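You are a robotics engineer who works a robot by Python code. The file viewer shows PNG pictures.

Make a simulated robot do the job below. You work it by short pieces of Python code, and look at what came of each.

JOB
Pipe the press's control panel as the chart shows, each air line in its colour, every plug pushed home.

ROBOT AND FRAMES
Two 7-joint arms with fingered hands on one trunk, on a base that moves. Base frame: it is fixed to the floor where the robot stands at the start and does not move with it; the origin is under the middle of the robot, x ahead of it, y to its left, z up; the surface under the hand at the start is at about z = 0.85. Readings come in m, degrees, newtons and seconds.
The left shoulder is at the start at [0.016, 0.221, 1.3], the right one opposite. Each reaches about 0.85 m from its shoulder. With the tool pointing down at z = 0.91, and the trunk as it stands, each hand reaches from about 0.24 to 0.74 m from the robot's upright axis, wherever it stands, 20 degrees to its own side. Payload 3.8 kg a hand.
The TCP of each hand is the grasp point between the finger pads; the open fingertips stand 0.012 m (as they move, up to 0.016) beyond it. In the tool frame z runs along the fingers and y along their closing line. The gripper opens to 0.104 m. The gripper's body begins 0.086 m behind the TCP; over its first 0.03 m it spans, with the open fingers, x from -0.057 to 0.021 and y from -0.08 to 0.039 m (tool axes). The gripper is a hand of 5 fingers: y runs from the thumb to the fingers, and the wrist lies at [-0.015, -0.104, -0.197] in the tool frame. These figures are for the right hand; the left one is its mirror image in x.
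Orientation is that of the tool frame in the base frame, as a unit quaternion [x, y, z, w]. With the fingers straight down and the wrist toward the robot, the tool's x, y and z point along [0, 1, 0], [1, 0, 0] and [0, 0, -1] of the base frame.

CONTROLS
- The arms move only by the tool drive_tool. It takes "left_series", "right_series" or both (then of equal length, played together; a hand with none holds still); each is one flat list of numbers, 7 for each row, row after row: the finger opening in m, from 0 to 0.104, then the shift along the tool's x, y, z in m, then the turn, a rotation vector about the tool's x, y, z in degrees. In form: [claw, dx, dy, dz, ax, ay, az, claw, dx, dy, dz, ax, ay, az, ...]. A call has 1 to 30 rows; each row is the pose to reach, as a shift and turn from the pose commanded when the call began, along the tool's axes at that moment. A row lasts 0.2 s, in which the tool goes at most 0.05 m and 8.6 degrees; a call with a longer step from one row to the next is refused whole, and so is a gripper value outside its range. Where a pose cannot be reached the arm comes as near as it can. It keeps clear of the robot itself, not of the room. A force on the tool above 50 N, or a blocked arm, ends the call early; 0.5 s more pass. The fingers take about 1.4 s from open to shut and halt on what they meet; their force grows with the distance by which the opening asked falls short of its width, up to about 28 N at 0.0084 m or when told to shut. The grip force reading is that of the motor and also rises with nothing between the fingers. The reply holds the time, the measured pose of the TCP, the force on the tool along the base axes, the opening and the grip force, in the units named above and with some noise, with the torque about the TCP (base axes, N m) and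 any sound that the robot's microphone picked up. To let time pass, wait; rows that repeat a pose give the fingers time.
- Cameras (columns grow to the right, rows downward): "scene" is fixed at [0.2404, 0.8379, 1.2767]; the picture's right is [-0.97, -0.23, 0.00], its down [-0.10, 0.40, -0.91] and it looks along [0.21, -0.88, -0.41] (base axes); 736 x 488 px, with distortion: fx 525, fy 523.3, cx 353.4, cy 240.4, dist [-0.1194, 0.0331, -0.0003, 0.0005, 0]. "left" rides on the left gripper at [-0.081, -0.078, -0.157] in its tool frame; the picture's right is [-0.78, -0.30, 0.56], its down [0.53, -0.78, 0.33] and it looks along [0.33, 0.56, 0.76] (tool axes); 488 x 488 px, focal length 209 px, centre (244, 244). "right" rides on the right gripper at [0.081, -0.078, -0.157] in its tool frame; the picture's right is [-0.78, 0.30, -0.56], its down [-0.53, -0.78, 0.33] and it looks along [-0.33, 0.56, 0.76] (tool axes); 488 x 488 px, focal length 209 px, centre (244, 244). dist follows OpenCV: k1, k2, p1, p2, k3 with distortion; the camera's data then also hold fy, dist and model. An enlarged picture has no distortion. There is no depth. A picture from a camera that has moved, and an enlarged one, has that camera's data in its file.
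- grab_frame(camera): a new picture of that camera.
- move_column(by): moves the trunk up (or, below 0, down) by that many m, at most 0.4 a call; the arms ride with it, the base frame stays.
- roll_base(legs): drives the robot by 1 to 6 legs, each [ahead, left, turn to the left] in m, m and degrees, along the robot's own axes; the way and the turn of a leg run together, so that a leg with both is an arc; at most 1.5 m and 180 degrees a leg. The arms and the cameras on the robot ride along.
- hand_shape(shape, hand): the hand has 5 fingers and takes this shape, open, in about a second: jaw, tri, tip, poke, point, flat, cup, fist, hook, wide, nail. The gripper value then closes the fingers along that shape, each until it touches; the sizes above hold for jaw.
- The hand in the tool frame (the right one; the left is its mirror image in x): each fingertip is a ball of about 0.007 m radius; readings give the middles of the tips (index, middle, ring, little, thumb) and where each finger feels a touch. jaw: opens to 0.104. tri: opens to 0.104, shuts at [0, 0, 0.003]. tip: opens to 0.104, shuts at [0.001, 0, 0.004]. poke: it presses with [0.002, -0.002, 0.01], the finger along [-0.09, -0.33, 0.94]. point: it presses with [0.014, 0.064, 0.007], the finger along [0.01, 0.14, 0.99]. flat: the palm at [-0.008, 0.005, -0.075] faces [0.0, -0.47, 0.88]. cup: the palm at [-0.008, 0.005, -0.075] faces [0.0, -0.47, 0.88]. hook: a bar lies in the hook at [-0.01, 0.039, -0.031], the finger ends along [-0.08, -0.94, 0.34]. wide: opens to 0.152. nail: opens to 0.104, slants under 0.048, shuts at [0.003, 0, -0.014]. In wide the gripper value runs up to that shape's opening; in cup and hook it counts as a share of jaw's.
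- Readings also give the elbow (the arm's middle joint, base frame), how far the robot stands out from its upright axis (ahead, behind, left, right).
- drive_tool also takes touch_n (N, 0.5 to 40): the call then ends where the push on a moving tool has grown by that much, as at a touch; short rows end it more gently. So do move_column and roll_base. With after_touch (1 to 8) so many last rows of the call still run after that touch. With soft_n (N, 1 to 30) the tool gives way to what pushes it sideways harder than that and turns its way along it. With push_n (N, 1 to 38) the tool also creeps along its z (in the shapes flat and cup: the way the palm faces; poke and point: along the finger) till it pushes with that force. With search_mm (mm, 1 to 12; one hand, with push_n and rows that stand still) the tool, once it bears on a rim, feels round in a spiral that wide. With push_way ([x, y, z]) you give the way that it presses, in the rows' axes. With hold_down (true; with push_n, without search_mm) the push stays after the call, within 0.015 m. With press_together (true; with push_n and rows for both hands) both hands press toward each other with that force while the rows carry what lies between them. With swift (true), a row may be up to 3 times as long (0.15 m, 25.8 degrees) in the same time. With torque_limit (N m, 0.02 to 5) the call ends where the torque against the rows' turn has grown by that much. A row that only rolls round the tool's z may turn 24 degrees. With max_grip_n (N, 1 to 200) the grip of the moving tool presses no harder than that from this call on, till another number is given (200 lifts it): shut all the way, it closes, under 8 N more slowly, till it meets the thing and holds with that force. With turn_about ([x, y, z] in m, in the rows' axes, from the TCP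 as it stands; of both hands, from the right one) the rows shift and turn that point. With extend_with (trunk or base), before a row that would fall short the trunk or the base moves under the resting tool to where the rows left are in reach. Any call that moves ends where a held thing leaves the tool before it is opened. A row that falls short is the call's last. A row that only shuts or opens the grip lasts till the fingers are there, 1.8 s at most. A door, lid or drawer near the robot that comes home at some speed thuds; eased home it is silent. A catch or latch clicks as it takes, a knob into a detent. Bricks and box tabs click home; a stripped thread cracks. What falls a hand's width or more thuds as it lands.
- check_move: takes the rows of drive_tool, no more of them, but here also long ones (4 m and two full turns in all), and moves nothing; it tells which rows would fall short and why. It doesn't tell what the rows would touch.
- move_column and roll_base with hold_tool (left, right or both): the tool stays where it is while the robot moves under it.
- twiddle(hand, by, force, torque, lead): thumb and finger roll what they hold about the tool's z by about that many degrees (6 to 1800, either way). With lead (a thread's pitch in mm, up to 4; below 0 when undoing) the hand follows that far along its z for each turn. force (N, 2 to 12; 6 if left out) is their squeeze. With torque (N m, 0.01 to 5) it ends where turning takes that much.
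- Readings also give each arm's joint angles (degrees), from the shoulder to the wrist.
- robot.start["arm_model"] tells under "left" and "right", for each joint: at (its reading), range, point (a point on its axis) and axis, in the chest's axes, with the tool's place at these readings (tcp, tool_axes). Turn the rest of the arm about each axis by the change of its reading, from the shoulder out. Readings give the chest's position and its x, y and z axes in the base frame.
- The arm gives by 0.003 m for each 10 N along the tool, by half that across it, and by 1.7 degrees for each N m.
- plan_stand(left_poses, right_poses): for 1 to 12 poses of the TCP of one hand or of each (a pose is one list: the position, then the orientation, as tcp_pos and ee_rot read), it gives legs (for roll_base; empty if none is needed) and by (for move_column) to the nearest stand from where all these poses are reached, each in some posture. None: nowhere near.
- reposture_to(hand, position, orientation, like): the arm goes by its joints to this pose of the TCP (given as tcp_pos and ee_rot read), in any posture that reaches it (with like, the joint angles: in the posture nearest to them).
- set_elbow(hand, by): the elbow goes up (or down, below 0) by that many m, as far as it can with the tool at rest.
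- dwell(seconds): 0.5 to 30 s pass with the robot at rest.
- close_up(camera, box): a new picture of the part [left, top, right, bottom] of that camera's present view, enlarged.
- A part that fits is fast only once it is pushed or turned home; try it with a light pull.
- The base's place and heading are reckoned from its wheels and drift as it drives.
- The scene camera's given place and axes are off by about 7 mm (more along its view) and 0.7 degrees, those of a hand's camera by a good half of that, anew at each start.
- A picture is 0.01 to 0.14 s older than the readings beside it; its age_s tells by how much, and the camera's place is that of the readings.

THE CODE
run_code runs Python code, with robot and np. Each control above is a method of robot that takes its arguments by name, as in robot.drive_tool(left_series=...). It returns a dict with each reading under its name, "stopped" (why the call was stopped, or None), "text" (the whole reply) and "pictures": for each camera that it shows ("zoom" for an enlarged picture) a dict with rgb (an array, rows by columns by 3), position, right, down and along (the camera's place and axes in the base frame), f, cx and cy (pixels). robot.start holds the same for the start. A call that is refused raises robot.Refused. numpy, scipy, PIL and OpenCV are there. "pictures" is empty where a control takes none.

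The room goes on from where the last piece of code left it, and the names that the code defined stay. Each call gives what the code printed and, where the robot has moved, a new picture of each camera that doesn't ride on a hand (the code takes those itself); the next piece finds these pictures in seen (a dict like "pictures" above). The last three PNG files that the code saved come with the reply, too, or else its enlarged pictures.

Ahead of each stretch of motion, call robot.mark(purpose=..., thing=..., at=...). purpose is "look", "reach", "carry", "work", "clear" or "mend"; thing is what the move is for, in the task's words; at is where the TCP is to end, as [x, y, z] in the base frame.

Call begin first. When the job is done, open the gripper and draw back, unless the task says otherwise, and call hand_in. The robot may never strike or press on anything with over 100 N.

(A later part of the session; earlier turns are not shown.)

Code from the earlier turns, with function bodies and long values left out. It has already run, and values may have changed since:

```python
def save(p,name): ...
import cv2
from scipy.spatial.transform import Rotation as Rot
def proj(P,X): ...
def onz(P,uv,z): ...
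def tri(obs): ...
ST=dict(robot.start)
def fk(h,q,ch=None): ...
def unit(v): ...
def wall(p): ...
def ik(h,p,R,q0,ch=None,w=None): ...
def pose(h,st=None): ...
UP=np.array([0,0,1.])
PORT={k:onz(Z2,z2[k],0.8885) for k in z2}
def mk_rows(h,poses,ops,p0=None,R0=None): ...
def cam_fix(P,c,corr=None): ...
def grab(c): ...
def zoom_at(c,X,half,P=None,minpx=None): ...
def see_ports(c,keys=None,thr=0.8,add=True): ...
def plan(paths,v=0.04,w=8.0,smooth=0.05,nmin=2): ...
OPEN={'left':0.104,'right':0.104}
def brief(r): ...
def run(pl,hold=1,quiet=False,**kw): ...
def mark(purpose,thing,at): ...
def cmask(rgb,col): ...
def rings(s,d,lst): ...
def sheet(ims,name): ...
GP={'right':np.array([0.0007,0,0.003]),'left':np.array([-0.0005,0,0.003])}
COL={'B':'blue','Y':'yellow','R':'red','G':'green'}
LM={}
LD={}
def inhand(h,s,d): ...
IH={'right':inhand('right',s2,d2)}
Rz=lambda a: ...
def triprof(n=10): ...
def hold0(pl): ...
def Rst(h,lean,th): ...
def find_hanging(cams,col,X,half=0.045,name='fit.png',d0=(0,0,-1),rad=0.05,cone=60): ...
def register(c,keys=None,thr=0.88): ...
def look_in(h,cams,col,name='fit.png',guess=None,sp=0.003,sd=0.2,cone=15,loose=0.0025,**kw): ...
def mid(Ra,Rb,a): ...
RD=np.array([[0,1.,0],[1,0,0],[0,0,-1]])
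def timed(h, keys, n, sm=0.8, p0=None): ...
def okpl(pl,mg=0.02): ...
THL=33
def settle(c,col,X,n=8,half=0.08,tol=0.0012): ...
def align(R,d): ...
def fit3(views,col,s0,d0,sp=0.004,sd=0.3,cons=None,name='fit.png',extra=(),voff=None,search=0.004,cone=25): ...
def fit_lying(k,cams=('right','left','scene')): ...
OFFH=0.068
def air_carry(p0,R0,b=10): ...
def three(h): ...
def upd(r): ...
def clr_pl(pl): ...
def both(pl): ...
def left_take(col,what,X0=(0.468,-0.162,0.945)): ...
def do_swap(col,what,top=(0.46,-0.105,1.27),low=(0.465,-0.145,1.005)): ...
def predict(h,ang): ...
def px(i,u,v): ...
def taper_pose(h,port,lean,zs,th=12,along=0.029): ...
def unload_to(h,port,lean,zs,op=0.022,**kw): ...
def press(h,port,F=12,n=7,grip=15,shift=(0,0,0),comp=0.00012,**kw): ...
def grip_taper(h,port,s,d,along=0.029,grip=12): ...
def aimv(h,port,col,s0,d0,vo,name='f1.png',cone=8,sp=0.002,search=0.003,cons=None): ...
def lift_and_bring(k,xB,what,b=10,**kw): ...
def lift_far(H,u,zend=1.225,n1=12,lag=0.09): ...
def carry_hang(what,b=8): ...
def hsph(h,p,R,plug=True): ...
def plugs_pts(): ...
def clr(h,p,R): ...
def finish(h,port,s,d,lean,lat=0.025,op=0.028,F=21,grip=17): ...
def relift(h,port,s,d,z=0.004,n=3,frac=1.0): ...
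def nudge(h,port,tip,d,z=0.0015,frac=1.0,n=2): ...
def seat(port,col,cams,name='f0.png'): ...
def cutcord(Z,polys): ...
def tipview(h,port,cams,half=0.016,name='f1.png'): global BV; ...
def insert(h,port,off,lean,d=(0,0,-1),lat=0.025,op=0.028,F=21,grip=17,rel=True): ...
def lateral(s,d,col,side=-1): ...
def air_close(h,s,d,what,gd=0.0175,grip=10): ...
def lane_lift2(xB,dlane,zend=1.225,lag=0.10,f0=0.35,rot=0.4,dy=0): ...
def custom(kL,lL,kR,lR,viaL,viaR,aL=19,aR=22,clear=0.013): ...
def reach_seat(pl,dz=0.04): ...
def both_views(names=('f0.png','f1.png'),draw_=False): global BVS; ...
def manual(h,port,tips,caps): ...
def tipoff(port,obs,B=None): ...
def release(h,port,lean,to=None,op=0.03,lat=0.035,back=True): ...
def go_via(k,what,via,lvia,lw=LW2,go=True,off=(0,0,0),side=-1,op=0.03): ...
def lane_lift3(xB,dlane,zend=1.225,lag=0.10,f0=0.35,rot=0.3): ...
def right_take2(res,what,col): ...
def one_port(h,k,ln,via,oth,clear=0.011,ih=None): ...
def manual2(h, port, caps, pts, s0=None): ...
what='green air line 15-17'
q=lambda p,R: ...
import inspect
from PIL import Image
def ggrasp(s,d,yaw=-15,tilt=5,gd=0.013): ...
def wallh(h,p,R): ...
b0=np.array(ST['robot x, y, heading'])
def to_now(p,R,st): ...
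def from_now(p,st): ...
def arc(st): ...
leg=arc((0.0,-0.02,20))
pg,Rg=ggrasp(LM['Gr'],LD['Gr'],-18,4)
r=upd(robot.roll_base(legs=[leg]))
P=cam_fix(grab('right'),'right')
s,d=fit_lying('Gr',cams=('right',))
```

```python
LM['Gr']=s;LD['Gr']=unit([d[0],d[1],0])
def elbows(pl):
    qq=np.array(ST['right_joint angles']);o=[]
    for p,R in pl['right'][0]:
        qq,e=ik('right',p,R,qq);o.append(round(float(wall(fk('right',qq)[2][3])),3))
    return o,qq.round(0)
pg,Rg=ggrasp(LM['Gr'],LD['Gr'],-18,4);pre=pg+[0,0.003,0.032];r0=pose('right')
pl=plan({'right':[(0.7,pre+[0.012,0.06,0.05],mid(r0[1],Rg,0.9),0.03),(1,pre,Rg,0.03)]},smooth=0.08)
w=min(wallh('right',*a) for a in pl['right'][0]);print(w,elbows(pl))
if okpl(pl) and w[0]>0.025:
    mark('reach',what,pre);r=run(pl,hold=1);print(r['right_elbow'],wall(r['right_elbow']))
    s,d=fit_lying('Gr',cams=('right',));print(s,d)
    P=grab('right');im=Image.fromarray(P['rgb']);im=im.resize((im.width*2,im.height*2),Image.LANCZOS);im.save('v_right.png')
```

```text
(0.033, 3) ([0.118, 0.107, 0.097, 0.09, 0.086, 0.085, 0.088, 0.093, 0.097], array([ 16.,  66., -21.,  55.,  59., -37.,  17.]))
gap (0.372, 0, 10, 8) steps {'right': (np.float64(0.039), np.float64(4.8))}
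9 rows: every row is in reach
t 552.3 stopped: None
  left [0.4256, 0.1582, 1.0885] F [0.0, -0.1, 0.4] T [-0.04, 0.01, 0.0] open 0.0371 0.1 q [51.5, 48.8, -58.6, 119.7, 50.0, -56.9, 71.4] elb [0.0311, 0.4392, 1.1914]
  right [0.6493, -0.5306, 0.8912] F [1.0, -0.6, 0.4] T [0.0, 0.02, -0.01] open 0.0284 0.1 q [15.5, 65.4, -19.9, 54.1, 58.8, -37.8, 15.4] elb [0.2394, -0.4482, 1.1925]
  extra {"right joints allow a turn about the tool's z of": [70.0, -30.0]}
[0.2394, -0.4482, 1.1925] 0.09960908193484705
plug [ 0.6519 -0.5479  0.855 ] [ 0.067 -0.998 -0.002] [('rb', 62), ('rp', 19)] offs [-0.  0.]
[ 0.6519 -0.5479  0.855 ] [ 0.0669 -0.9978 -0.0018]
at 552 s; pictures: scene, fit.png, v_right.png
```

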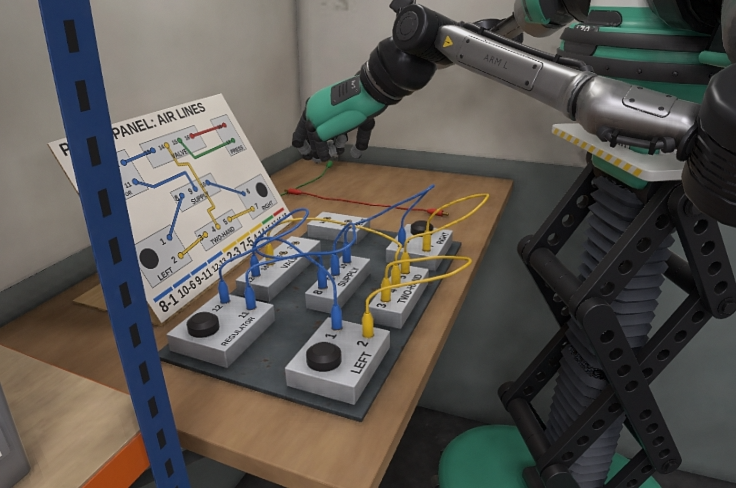

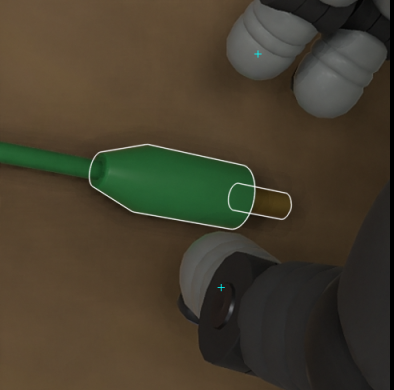

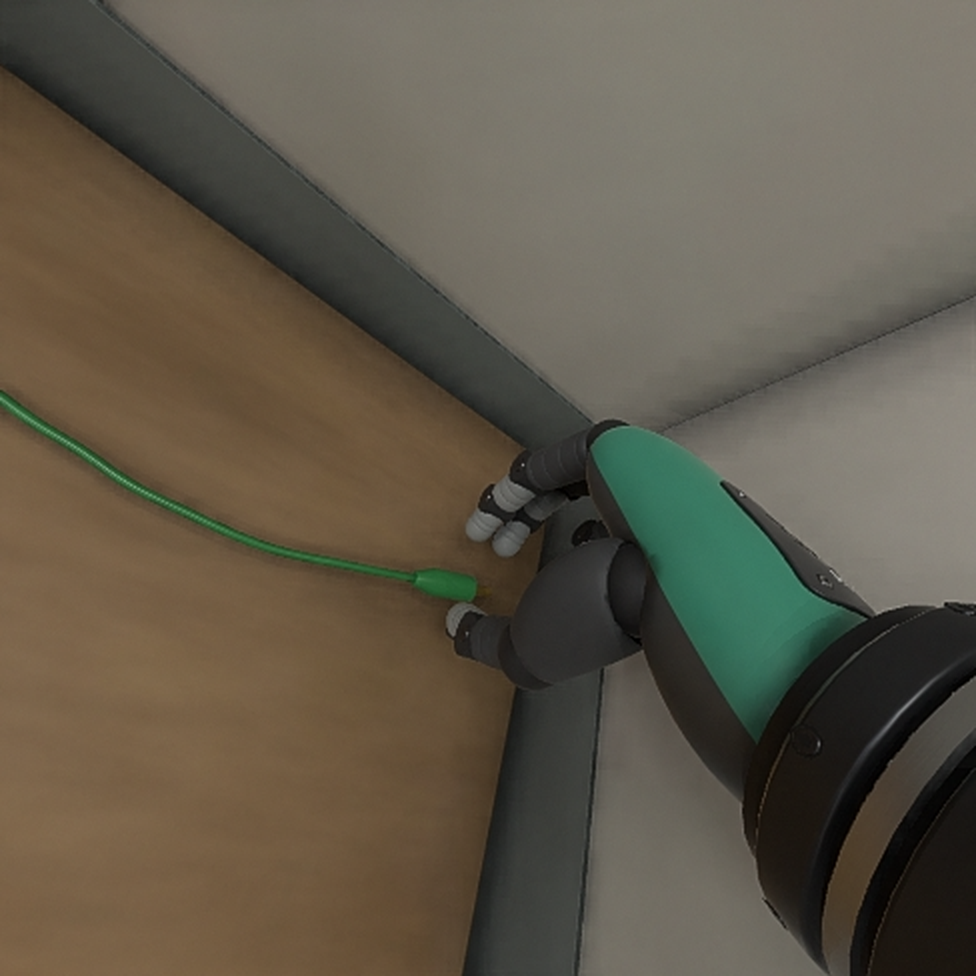

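```python
def pick_down2(s,d,pg,Rg,what,op=0.028,n=5,grip=15,zt=0.8645):
    p0,R0=pose('right')
    u=triprof(n);ps=[(np.r_[(p0+(pg-p0)*min(1,(i+1)/(n/2)))[:2],p0[2]+(zt-p0[2])*a],mid(R0,Rg,min(1,(i+1)/(n/2)))) for i,a in enumerate(u)]
    mark('reach',what,pg);r=run({'right':(ps,list(np.linspace(OPEN['right'],op,n)))},hold=0,touch_n=5,quiet=True);print(r['stopped'],r['right_tcp_pos'],r['right_force'])
    if r['stopped'] and r['right_tcp_pos'][2]>0.868: return r
    p,R=pose('right')
    r=run({'right':([(p,R)]*6,[op,op,op,0,0,0])},hold=0,push_n=3,max_grip_n=grip)
    p,R=pose('right');IH['right']=(np.array([-0.013,0,0.0045]),np.array([-1.,0,0]));return r
pg,Rg=ggrasp(s,d,-17,3);print(wallh('right',pg,Rg))
r=pick_down2(s,d,pg,Rg,what);print(three('right'),r['right_fingertips'])
Z=zoom_at('right',pg,0.04);save(Z,'z.png')
```

```text
(0.027, 1)
None [0.6514, -0.5345, 0.8645] [-0.9, -0.1, -0.1]
t 556.2 stopped: None
  left [0.4252, 0.1583, 1.0885] F [-0.1, 0.7, -0.9] T [-0.01, -0.03, 0.03] open 0.0371 0.1 q [51.5, 48.8, -58.6, 119.7, 50.1, -56.9, 71.4] elb [0.0311, 0.4392, 1.1914]
  right [0.6523, -0.5347, 0.862] F [-0.4, 0.7, 3.8] T [0.0, 0.0, 0.01] open 0.0076 15.0 q [20.2, 59.9, -20.5, 44.8, 61.3, -34.5, 5.7] elb [0.2551, -0.4325, 1.1772]
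  extra {'left_mean force': [-0.07, -0.16, -0.06], 'right_mean force': [0.12, -0.12, 2.32], 'right_touch': [[0.0092, 0.0051, 0.005], [-0.0086, 0.0055, 0.0038], None, None, [0.0005, -0.0085, 0.004]], "right joints allow a turn about the tool's z of": [60.0, 0.0]}
True [[0.0092, 0.0091, 0.0039], [-0.0088, 0.0102, 0.0043], [-0.0256, -0.0067, -0.0583], [-0.036, -0.0079, -0.0647], [-0.0007, -0.0131, 0.0024]]
at 556 s; pictures: scene, z.png
```

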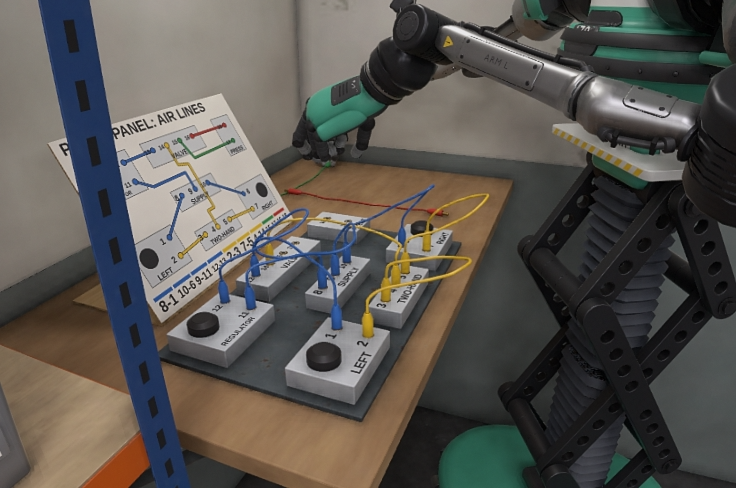

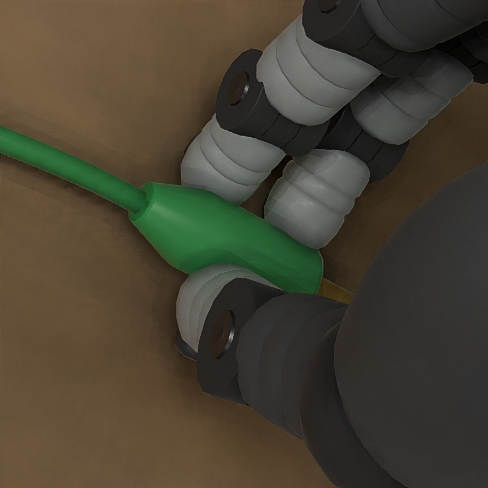

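```python
r0=pose('right');p0=r0[0]
def K(i,h,z,b):
    R=mid(r0[1],RD,b);return (i,np.r_[(np.r_[h,0]-R[:,0]*OFFH)[:2],z],R,0)
n=25
pl=hold0({'right':timed('right',[(1,p0+[0,0,0.005],r0[1],0),(2,p0+[0,0.002,0.018],r0[1],0),K(5,(0.688,-0.44),0.955,0.1),K(9,(0.722,-0.385),1.07,0.35),K(13,(0.73,-0.305),1.158,0.7),K(17,(0.725,-0.245),1.18,0.95),K(21,(0.722,-0.24),1.235,1),K(24,(0.722,-0.24),1.27,1),K(25,(0.722,-0.24),1.272,1)],n,sm=1.0)})
w=min(wallh('right',*a) for a in pl['right'][0]);print(w,elbows(pl))
if okpl(pl) and w[0]>0.02:
    mark('carry',what,pl['right'][0][-1][0]);r=run(pl,hold=0);print(three('right'))
    P=grab('right');im=Image.fromarray(P['rgb']);im=im.resize((im.width*2,im.height*2),Image.LANCZOS);im.save('v_right.png')
```

```text
(0.029, 1) ([0.116, 0.109, 0.103, 0.1, 0.098, 0.099, 0.103, 0.109, 0.116, 0.123, 0.131, 0.139, 0.147, 0.154, 0.159, 0.164, 0.168, 0.172, 0.176, 0.18, 0.183, 0.187, 0.191, 0.194, 0.196], array([ 75.,  53., -28.,  64.,  45., -91.,  12.]))
gap (0.438, 17, 8, 8) steps {'right': (np.float64(0.033), np.float64(1.2))}
25 rows: every row is in reach
t 562.0 stopped: None
  left [0.4256, 0.1582, 1.0885] F [-0.5, 0.7, -0.6] T [0.01, 0.01, 0.0] open 0.0371 0.1 q [51.5, 48.8, -58.6, 119.7, 50.1, -56.9, 71.4] elb [0.0311, 0.4392, 1.1914]
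  right [0.7208, -0.3096, 1.2704] F [0.3, -0.7, -1.0] T [-0.02, 0.0, 0.01] open 0.0049 15.3 q [74.2, 51.9, -26.3, 64.7, 44.1, -91.6, 11.4] elb [0.3472, -0.3675, 1.2827]
  extra {'right_touch': [[0.0083, 0.0039, 0.0055], [-0.0079, 0.0052, 0.0061], None, None, [0.0007, -0.0091, 0.0049]], "right joints allow a turn about the tool's z of": [80.0, -50.0]}
True
at 562 s; pictures: scene, v_right.png
```

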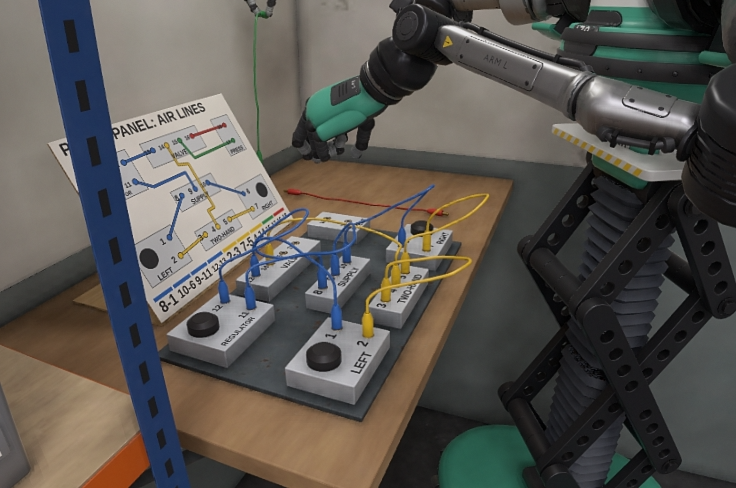

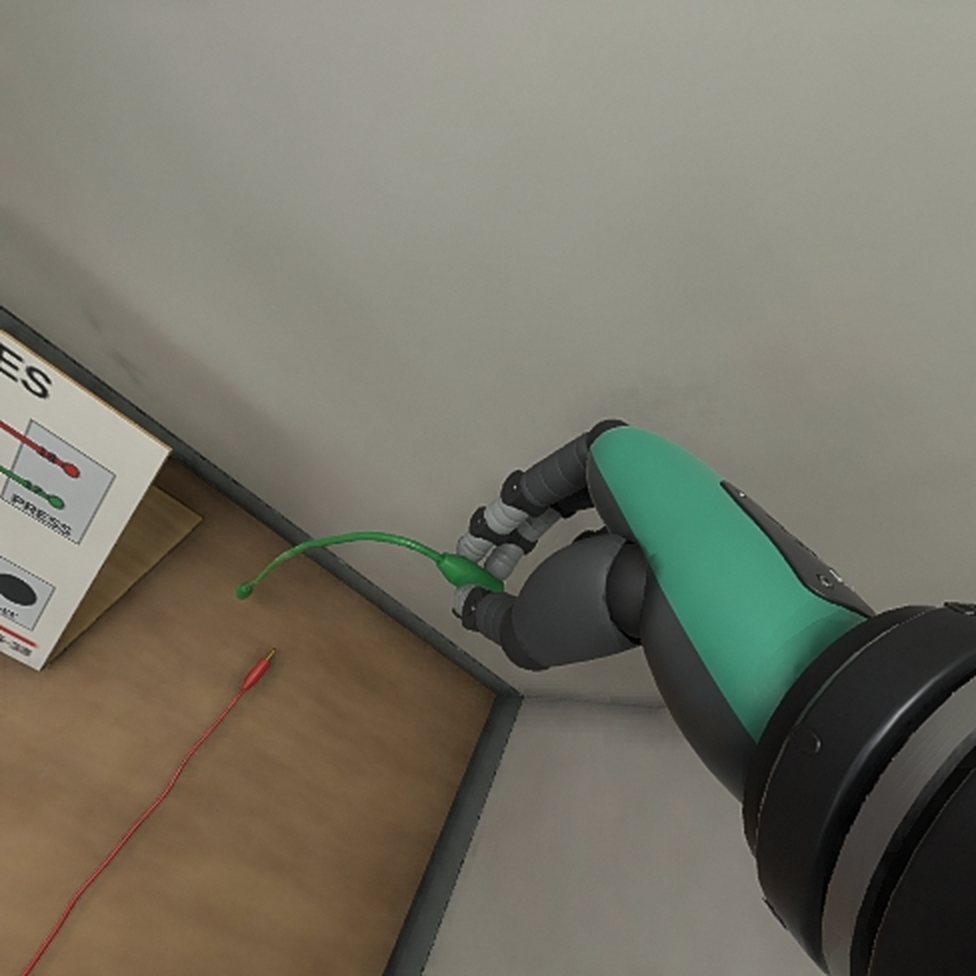

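```python
leg=arc((-0.002,0.108,0));print(leg)
mark('carry',what,[0.465,-0.226,1.272])
r=upd(robot.roll_base(legs=[leg]));brief(r);print(r['robot x, y, heading'],three('right'))
if not r['stopped'] and three('right'):
    pl=air_carry(*pose('right'),b=8);print(clr_pl({'left':pl['left']}))
    ok=okpl(pl);print(ok,[p.round(3).tolist() for p,_ in pl['left'][0]])
```

```text
[0.021697156971133214, 0.1306377615924212, -20.6]
t 564.1 stopped: None
  left [0.4624, 0.1256, 1.0888] F [-0.5, -0.2, -0.4] T [0.0, 0.01, 0.02] open 0.0371 0.0 q [51.5, 48.8, -58.6, 119.7, 50.1, -56.9, 71.4] elb [0.1994, 0.5294, 1.1906]
  right [0.5654, -0.418, 1.2709] F [-0.2, -0.4, -0.3] T [-0.02, 0.02, 0.0] open 0.0049 15.1 q [74.1, 51.9, -26.3, 64.7, 44.1, -91.5, 11.4] elb [0.1974, -0.3377, 1.2822]
  extra {'right_touch': [[0.0088, 0.0045, 0.0047], [-0.0085, 0.0055, 0.0056], None, None, [0.0007, -0.0084, 0.0044]]}
[0.0067, 0.1103, -0.9] True
{'left': (0.055, 19, [0.463, 0.089, 0.97], 'plugs 0.111', 7)}
gap (0.173, 12, 8, 10) steps {'right': (np.float64(0.028), np.float64(2.0)), 'left': (np.float64(0.04), np.float64(0.3))}
13 rows: every row is in reach
True [[0.462, 0.126, 1.089], [0.462, 0.126, 1.089], [0.462, 0.124, 1.088], [0.463, 0.115, 1.082], [0.463, 0.09, 1.066], [0.464, 0.058, 1.044], [0.464, 0.024, 1.023], [0.465, -0.006, 1.004], [0.466, -0.032, 0.99], [0.467, -0.054, 0.98], [0.469, -0.075, 0.97], [0.47, -0.091, 0.963], [0.47, -0.098, 0.96]]
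at 564 s; pictures: scene
```

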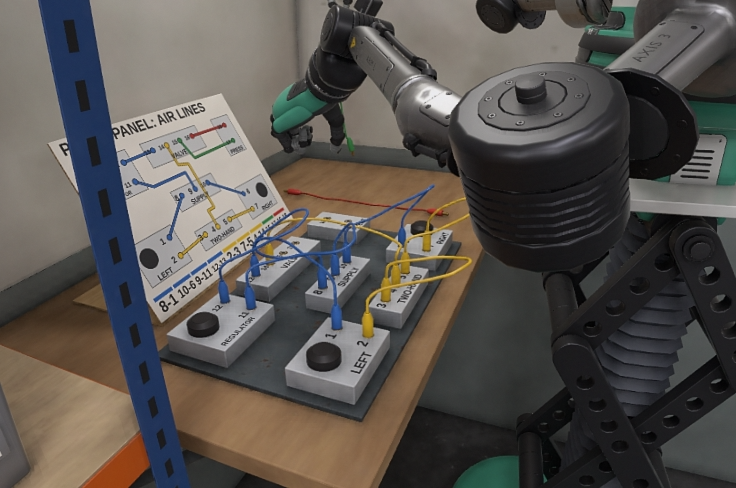

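```python
print(see_ports('left',[15,16,17,18],add=False));print(see_ports('scene',[15,16,17,18],thr=0.6,add=False))
register('left',[15,16,17,18])
ims=[]
for k in (15,16,17,18,4,6):
    Z=zoom_at('left',PORT[k],0.03)
    if Z is None: continue
    im=np.ascontiguousarray(Z['rgb']).copy();Q=cam_fix(Z,'left')
    for X in rings(PORT[k],np.array([0,0,-1.]),[(0,0.0075)]):
        uv=proj(Q,X)-.5;cv2.circle(im,(int(round(uv[0])),int(round(uv[1]))),1,(0,255,255),-1)
    ims.append(cv2.resize(im,(300,300)))
Image.fromarray(np.vstack([np.hstack(ims[:3]),np.hstack(ims[3:6])])).save('f0.png')
```

```text
{15: (0.97, [-0.9, -0.2]), 16: (0.97, [-1.1, -0.1]), 17: (0.96, [-1.5, 0.3]), 18: (0.96, [-1.6, 0.1])}
{15: (0.93, [0.0, -0.0]), 16: (0.89, [-0.1, -0.2]), 17: (0.9, [0.0, 0.1]), 18: (0.61, [-0.0, -0.1])}
left ports [15, 16, 17, 18] max err mm 0.04 tcp true-read mm [0.6 0.1 0.2]
at 567 s; pictures: f0.png
```

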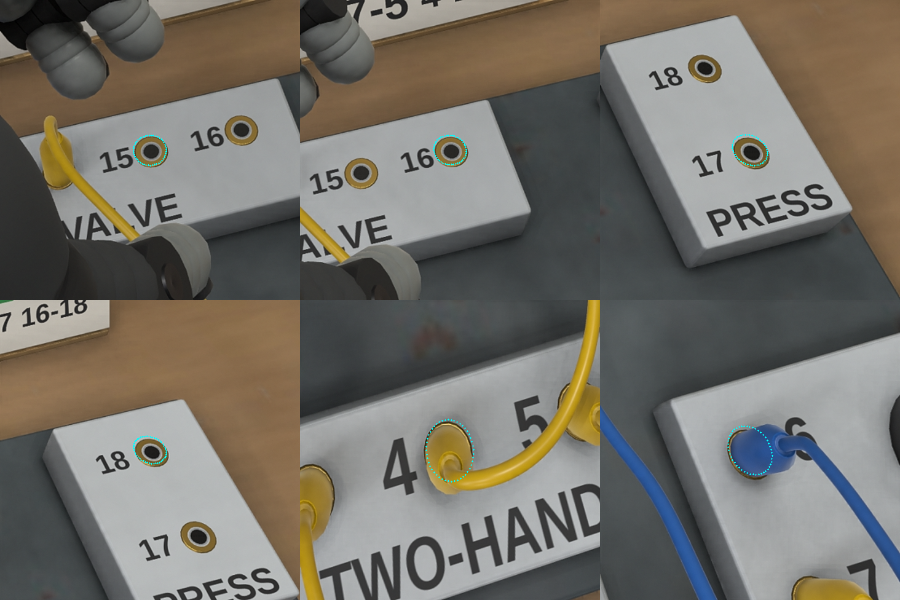

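```python
col=COL['G'];print(col)
ok=carry_hang(what,b=8)
if ok: ok=left_take(col,what,X0=(0.467,-0.16,0.945))
print(ok)
```

```text
green
gap (0.173, 12, 8, 10) steps {'right': (np.float64(0.028), np.float64(2.0)), 'left': (np.float64(0.04), np.float64(0.3))}
13 rows: every row is in reach
t 570.4 stopped: None
  left [0.4692, -0.1004, 0.9607] F [1.2, 0.1, -0.2] T [-0.01, -0.01, 0.0] open 0.037 0.1 q [47.7, 6.3, -72.5, 83.0, 19.5, -52.6, 84.0] elb [0.2407, 0.3281, 1.117]
  right [0.4647, -0.2277, 1.2701] F [0.1, 0.2, -0.3] T [0.0, 0.03, 0.0] open 0.0039 15.3 q [54.4, 57.9, -15.8, 110.5, 62.5, -102.7, 25.6] elb [0.155, -0.3565, 1.2379]
  extra {'right_touch': [[0.0081, 0.0039, 0.0052], [-0.0078, 0.005, 0.006], None, None, [0.0012, -0.0085, 0.0048]], "left joints allow a turn about the tool's z of": [110.0, -60.0], "right joints allow a turn about the tool's z of": [130.0, -110.0]}
settle [[438.0, -123.0, 918.0], [456.0, -151.0, 935.0], [461.0, -160.0, 941.0], [462.0, -160.0, 942.0]]
plug [ 0.4601 -0.1578  0.9315] [-0.021  0.006 -1.   ] [('lb', 18), ('lp', 4), ('sb', 17), ('sp', 8), ('rb', 11)] offs [ 0.   0.   0.5 -0.5 -0.2 -2.2]
plug [ 0.4625 -0.1588  0.9357] [-0.031 -0.035 -0.999] [('lb', 11), ('lp', 4), ('sb', 44), ('sp', 21)] offs [-0.  -0.   1.2 -1. ]
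correct mm [ 4.  -2.3  5.7]
t 578.1 stopped: None
  left [0.4659, -0.1563, 0.9564] F [-0.1, 0.2, 0.2] T [-0.01, 0.0, -0.01] open 0.0066 10.0 q [55.6, -3.8, -81.4, 70.5, 22.6, -49.9, 92.3] elb [0.2579, 0.2751, 1.1476]
  right [0.4648, -0.2278, 1.27] F [0.4, 0.8, -0.7] T [0.0, -0.01, 0.01] open 0.004 15.2 q [54.5, 57.8, -15.8, 110.4, 62.5, -102.8, 25.6] elb [0.155, -0.3565, 1.2379]
  extra {'left_mean force': [0.01, -0.08, 0.29], 'left_touch': [[-0.0062, 0.0059, 0.0032], [0.0047, 0.004, 0.0097], None, None, [-0.001, -0.0068, 0.0033]], 'right_mean force': [0.09, -0.19, -0.38], 'right_touch': [[0.0077, 0.0046, 0.0062], [-0.0089, 0.0047, 0.0059], None, None, [0.0013, -0.0085, 0.0051]], "left joints allow a turn about the tool's z of": [90.0, -40.0]}
True
at 578 s; pictures: scene, f0.png, f1.png
```

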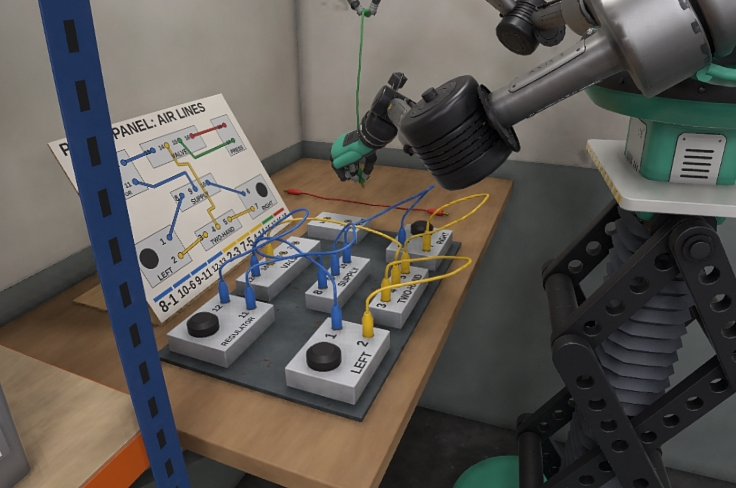

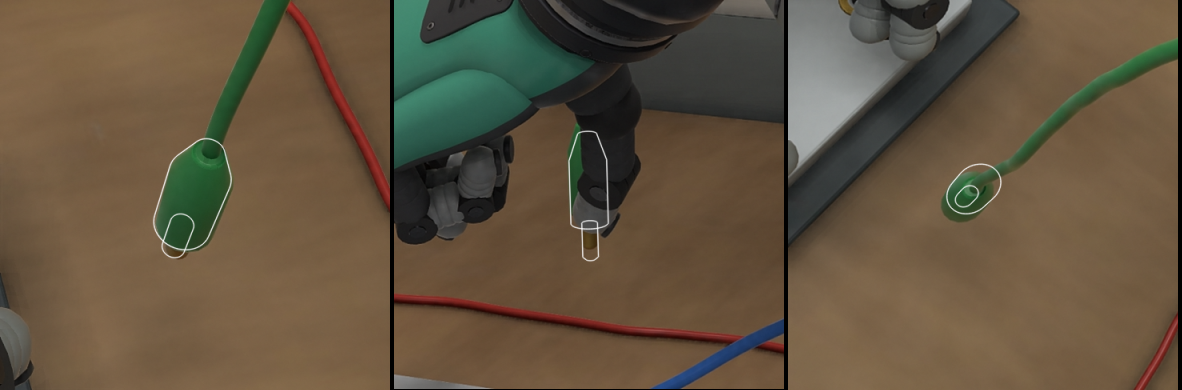

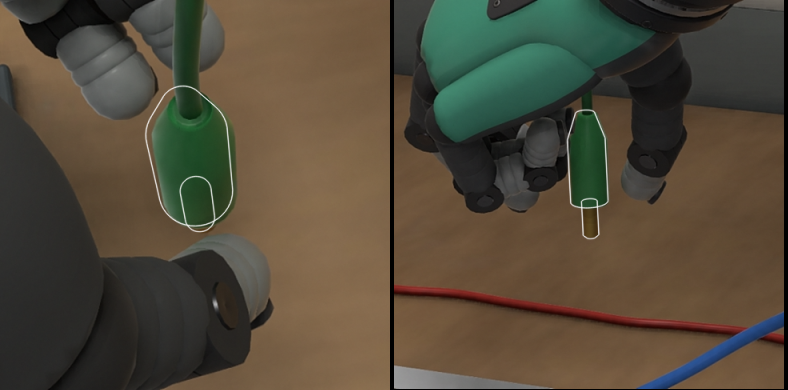

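```python
look_in('left',['left','scene'],col,cone=25,name='f1.png')
Z=zoom_at('left',pose('left')[0],0.035);save(Z,'z.png')
```

```text
plug [ 0.463  -0.1652  0.9374] [-0.132 -0.191 -0.973] [('lb', 20), ('lp', 3), ('sb', 16), ('sp', 14)] offs [ 0.  -0.  -2.   0.3]
  in hand left [ 0.0027 -0.0017  0.021 ] [ 0.357 -0.095  0.929] angle 21.0 touch along/radial [(np.float64(-20.4), np.float64(6.0)), (np.float64(-10.3), np.float64(7.6)), (np.float64(-17.2), np.float64(7.4))]
at 583 s; pictures: f1.png, z.png
```

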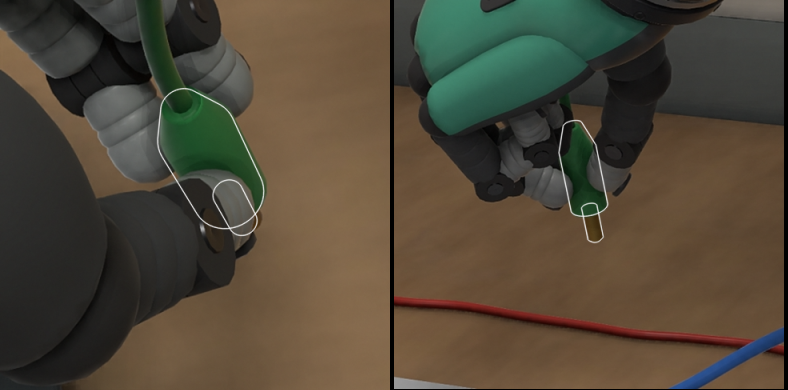

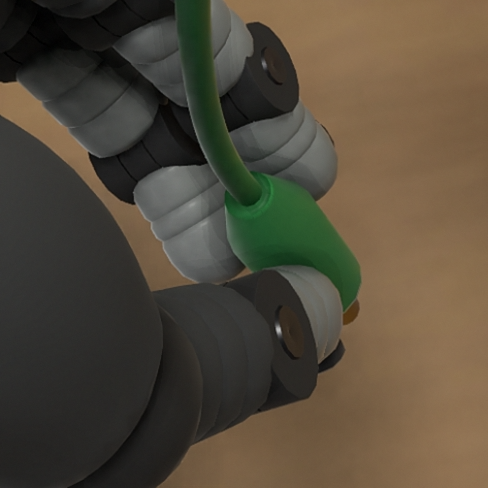

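```python
res=do_swap(col,what);print(res)
```

```text
[0.301 0.301 0.206]
gap (0.122, 1, 8, 10) steps {'right': (np.float64(0.024), np.float64(7.6)), 'left': (np.float64(0.031), np.float64(1.3))}
16 rows: every row is in reach
after swap stopped in row 15 (right hand): the held thing left the tool; the commanded pose is now the measured one [[-0.0059, 0.0049, 0.0031], [0.0039, 0.0017, 0.0073], None, None, [-0.0017, -0.0082, 0.0037]] 0.0041 None
t 586.0 stopped: stopped in row 15 (right hand): the held thing left the tool; the commanded pose is now the measured one
  left [0.4598, -0.0611, 1.231] F [0.3, 0.0, -1.8] T [-0.02, 0.01, -0.01] open 0.0041 10.2 q [83.7, 10.2, -67.9, 97.2, 52.3, -82.0, 85.3] elb [0.3125, 0.3481, 1.2831]
  right [0.4663, -0.1843, 1.0287] F [0.1, 0.5, 0.3] T [0.01, -0.01, 0.0] open 0.0 9.3 q [7.0, 23.7, 19.7, 77.6, 103.8, -77.0, -1.0] elb [0.0652, -0.2381, 1.0536]
  extra {'left_touch': [[-0.0059, 0.0049, 0.0031], [0.0039, 0.0017, 0.0073], None, None, [-0.0017, -0.0082, 0.0037]], "left joints allow a turn about the tool's z of": [150.0, -100.0], "right joints allow a turn about the tool's z of": [130.0, -60.0], 'stopped in row 15 (right hand)': 'the held thing left the tool; the commanded pose is now the measured one'}
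None
at 586 s; pictures: scene
```

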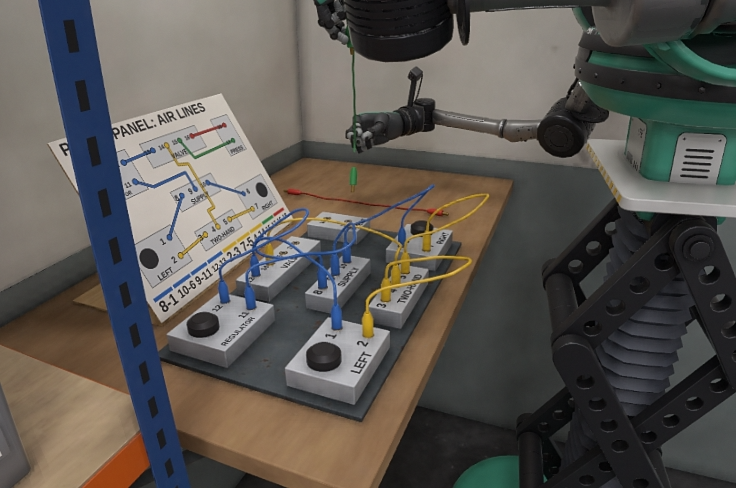

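```python
X=settle('scene',col,np.array([0.46,-0.105,0.965]),half=0.08,tol=0.002)
look_in('left',['left'],col,cone=25,name='f1.png')
for c in ('right','left'):
    P=grab(c);im=Image.fromarray(P['rgb']);im=im.resize((732,732),Image.LANCZOS);im.save('v_%s.png'%c)
```

```text
settle [None, None, None, None, None, None, None, None]
plug [ 0.458  -0.0696  1.2127] [-0.024 -0.152 -0.988] [('lb', 19), ('lp', 3)] offs [ 0. -0.]
  in hand left [ 0.     -0.001   0.0202] [ 0.283 -0.008  0.959] angle 16.4 touch along/radial [(np.float64(-18.1), np.float64(5.8)), (np.float64(-11.3), np.float64(7.8)), (np.float64(-16.2), np.float64(7.9))]
at 603 s; pictures: f1.png, v_right.png, v_left.png
```

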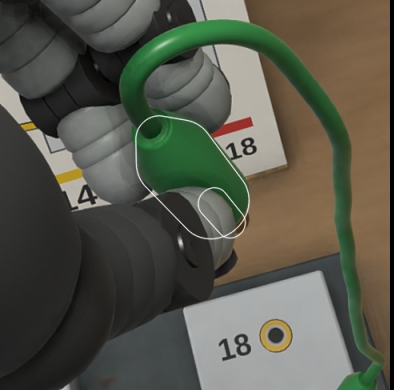

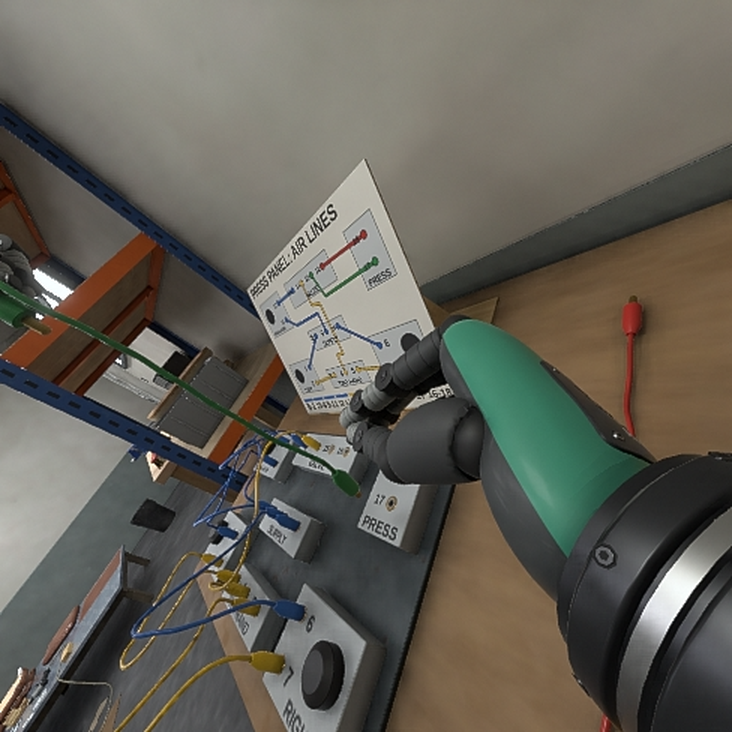

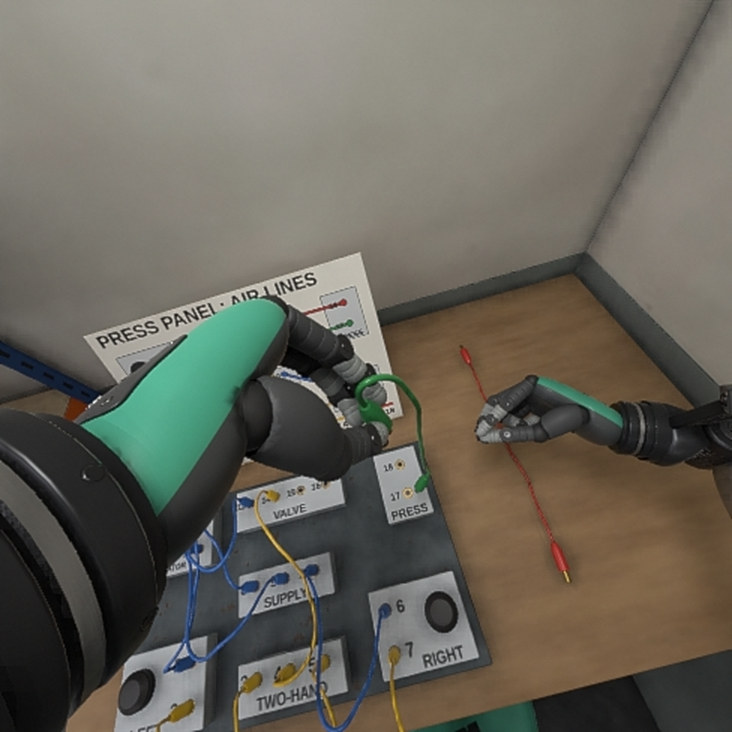

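```python
Pr,Pl=cam_fix(grab('right'),'right'),cam_fix(grab('left'),'left')
X,e=tri([(Pr,np.array([345,482])/1.5),(Pl,np.array([422,481])/1.5)]);print(X,e)
sA,dA=find_hanging(['right','scene','left'],col,X,cone=35,rad=0.035,name='f2.png');print(sA,dA)
R=align(Rst('right',-90,THL),dA);pg=sA-dA*0.017-R@(GP['right']+[0,-0.001,0]);r0=pose('right')
pl=both(plan({'right':[(0.65,pg+[0,-0.04,0.015],mid(r0[1],R,0.85),0.032),(1,pg,R,0.03)]},v=0.02,w=7,smooth=0.08))
print(okpl(pl),clr_pl({'right':pl['right']}),[p.round(3).tolist() for p,_ in pl['right'][0]])
```

```text
[ 0.463  -0.0973  0.9667] [0.0013872878078017745, 0.001387287807801762]
plug [ 0.461  -0.0901  0.9518] [-0.036  0.342 -0.939] [('rb', 12), ('rp', 3), ('sb', 46), ('sp', 19), ('lb', 20), ('lp', 0)] offs [-0.   0.  -0.8  1.3  1.5 -0.7]
[ 0.461  -0.0901  0.9518] [-0.0357  0.342  -0.939 ]
gap (0.125, 7, 10, 8) steps {'right': (np.float64(0.018), np.float64(6.2)), 'left': (np.float64(0.0), np.float64(0.0))}
8 rows: every row is in reach
True {'right': (0.145, 15, [0.355, 0.015, 0.925], 'plugs 0.147', 7)} [[0.466, -0.179, 1.024], [0.465, -0.169, 1.015], [0.464, -0.159, 1.004], [0.463, -0.147, 0.994], [0.463, -0.133, 0.984], [0.463, -0.117, 0.977], [0.463, -0.105, 0.973], [0.463, -0.099, 0.971]]
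at 608 s; pictures: scene, f2.png
```

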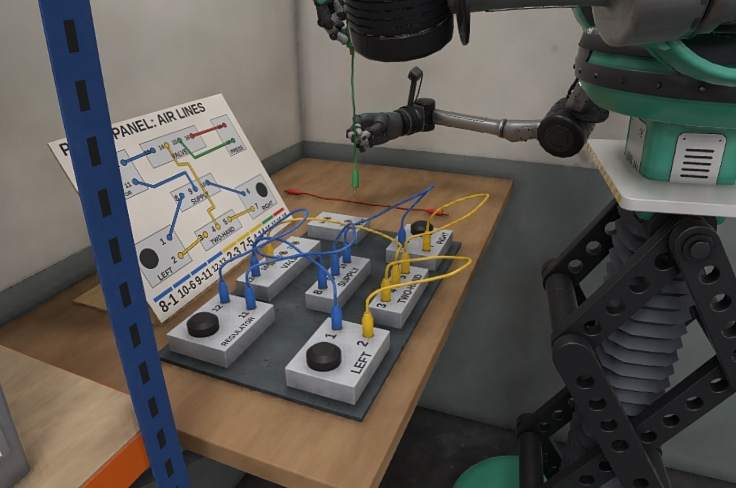

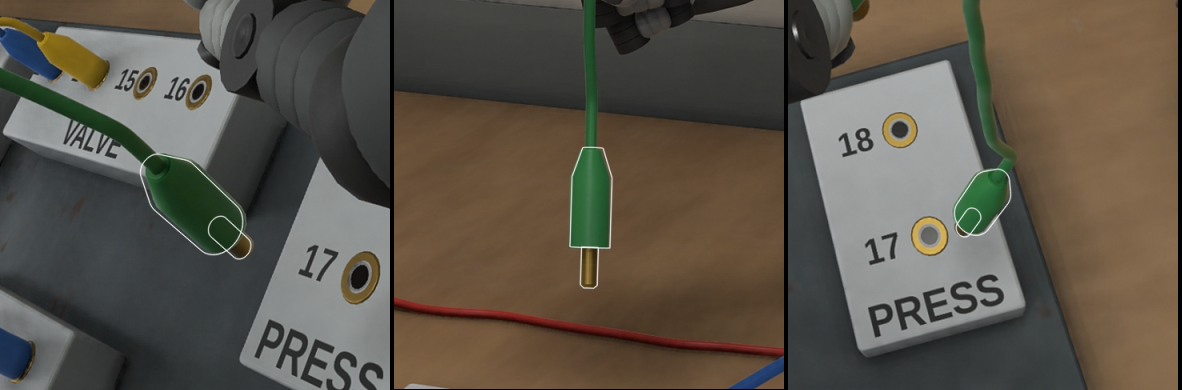

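```python
mark('mend',what+', hanging plug',pg);r=run(pl,hold=0,quiet=True);print(r['stopped'])
V=[(zoom_at(c,sA-dA*0.008,0.035),c) for c in('right','scene','left')]
s2,d2=fit3(V,col,sA,dA,sp=0.004,sd=0.08,name='f2.png',voff={'right':0,'scene':0.002,'left':0.002},search=0.005,cone=6)
print(((s2-sA)*1e3).round(1));inhand('right',s2-d2*0.017,d2)
```

```text
None
plug [ 0.4601 -0.0884  0.9516] [-0.062  0.302 -0.951] [('rb', 8), ('rp', 0), ('sb', 39), ('sp', 17), ('lb', 17), ('lp', 0)] offs [-0.   0.  -1.5  0.5  2.4 -1.1]
[-0.9  1.7 -0.2]
in hand right [ 0.002  -0.0022  0.0063] [-0.573 -0.029  0.819] angle -35.0
at 610 s; pictures: scene, f2.png
```

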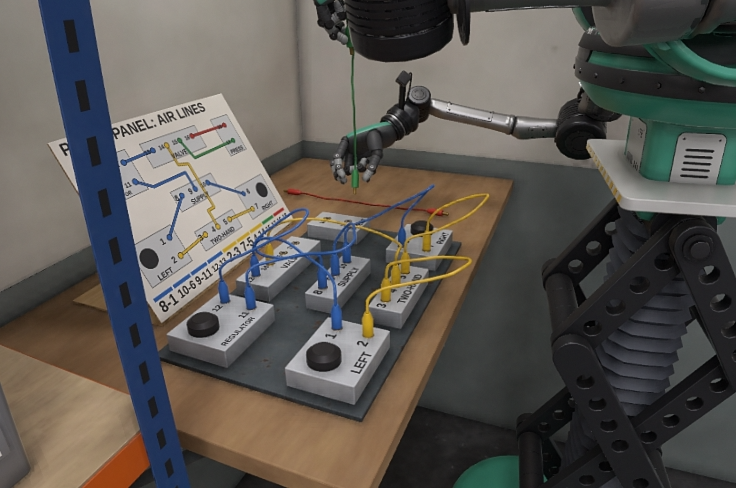

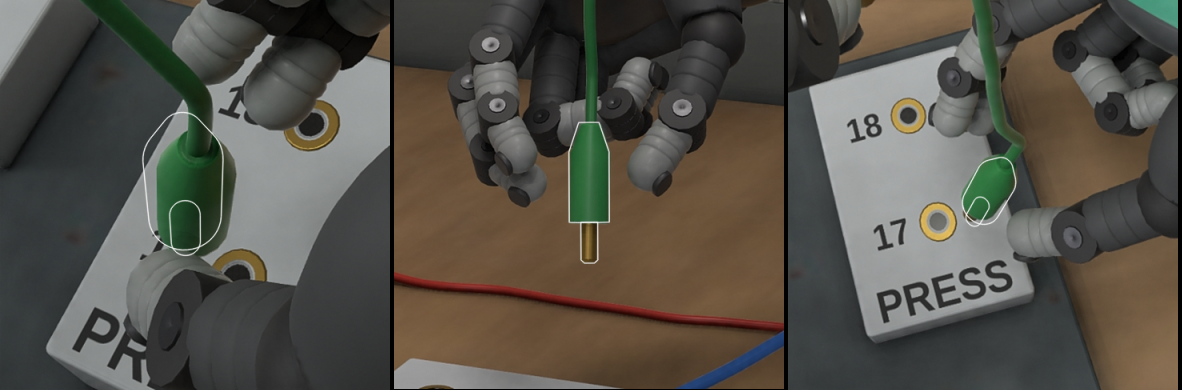

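```python
ims=[]
for Z,c in V:
    m=cmask(Z['rgb'],col) if len(inspect.signature(cmask).parameters)<=2 else None
    im=Z['rgb'].copy()
    if m is not None: im[m>0.5]=[255,0,255]
    ims.append(im[:,:488] if im.shape[1]<520 else im[:,124:612])
sheet(ims,'f0.png')
```

```text
at 610 s; pictures: f0.png
```

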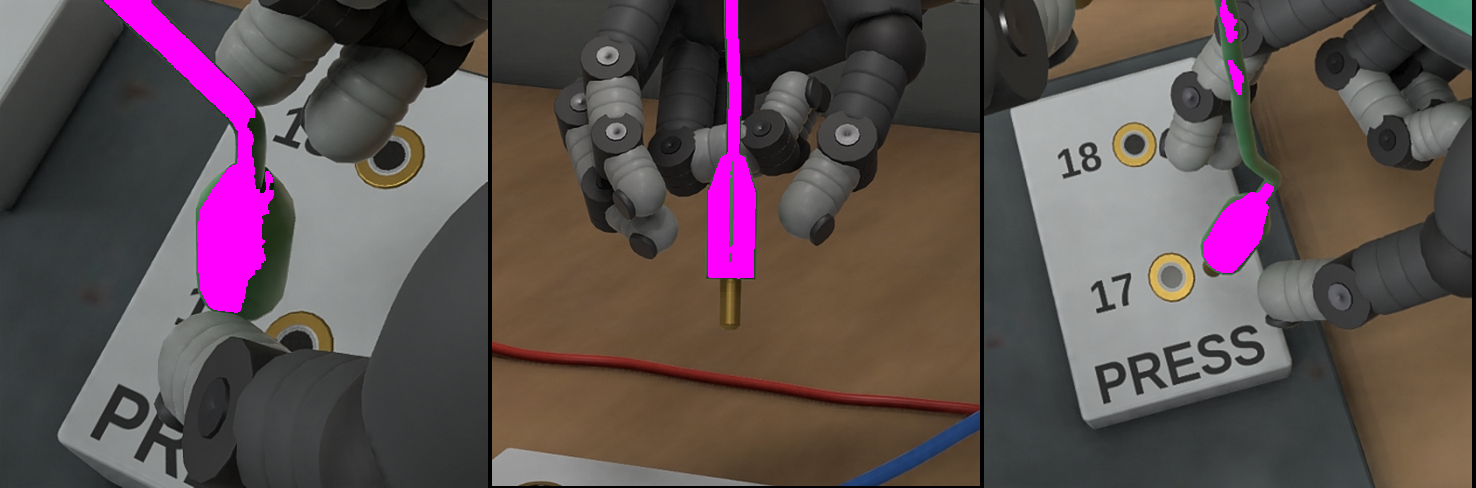

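```python
hsv=cv2.cvtColor(V[0][0]['rgb'],cv2.COLOR_RGB2HSV);print([hsv[250,u].tolist() for u in (200,230,265,275,285,292,300)],hsv[100,20],hsv[20,300])
print(cv2.cvtColor(V[2][0]['rgb'],cv2.COLOR_RGB2HSV)[5,475])
_cm0=cmask
def cmask(rgb,col):
    if col!='green': return _cm0(rgb,col)
    im=cv2.GaussianBlur(np.asarray(rgb).astype(np.uint8),(0,0),0.8);hsv=cv2.cvtColor(im,cv2.COLOR_RGB2HSV);H,S,V=[hsv[...,i].astype(int) for i in range(3)]
    m=((H>36)&(H<75)&(S>50)&(V>18)&(S*V>255*9)).astype(np.uint8)
    m=cv2.morphologyEx(m,cv2.MORPH_CLOSE,np.ones((3,3)));return cv2.morphologyEx(m,cv2.MORPH_OPEN,np.ones((3,3)))
ims=[]
for Z,c in V:
    m=cmask(Z['rgb'],col);im=Z['rgb'].copy();im[m>0.5]=[255,0,255]
    ims.append(im[:,:488] if im.shape[1]<520 else im[:,124:612])
sheet(ims,'f0.png')
s2,d2=fit3(V,col,sA,dA,sp=0.004,sd=0.08,name='f2.png',voff={'right':0,'scene':0.002,'left':0.002},search=0.005,cone=8)
print(((s2-sA)*1e3).round(1));inhand('right',s2-d2*0.017,d2)
```

```text
[[67, 126, 105], [66, 154, 68], [51, 133, 46], [48, 120, 49], [53, 68, 60], [78, 9, 149], [84, 8, 151]] [60  8 64] [60 13 61]
[ 80 124 156]
plug [ 0.4601 -0.0891  0.9492] [-0.043  0.349 -0.936] [('rb', 38), ('rp', 0), ('sb', 82), ('sp', 18), ('lb', 45), ('lp', 0)] offs [-0.   0.  -2.  -1.4  1.1 -2.7]
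[-0.9  1.  -2.6]
in hand right [-0.001  -0.0025  0.0068] [-0.533 -0.01   0.846] angle -32.2
at 610 s; pictures: f0.png, f2.png
```

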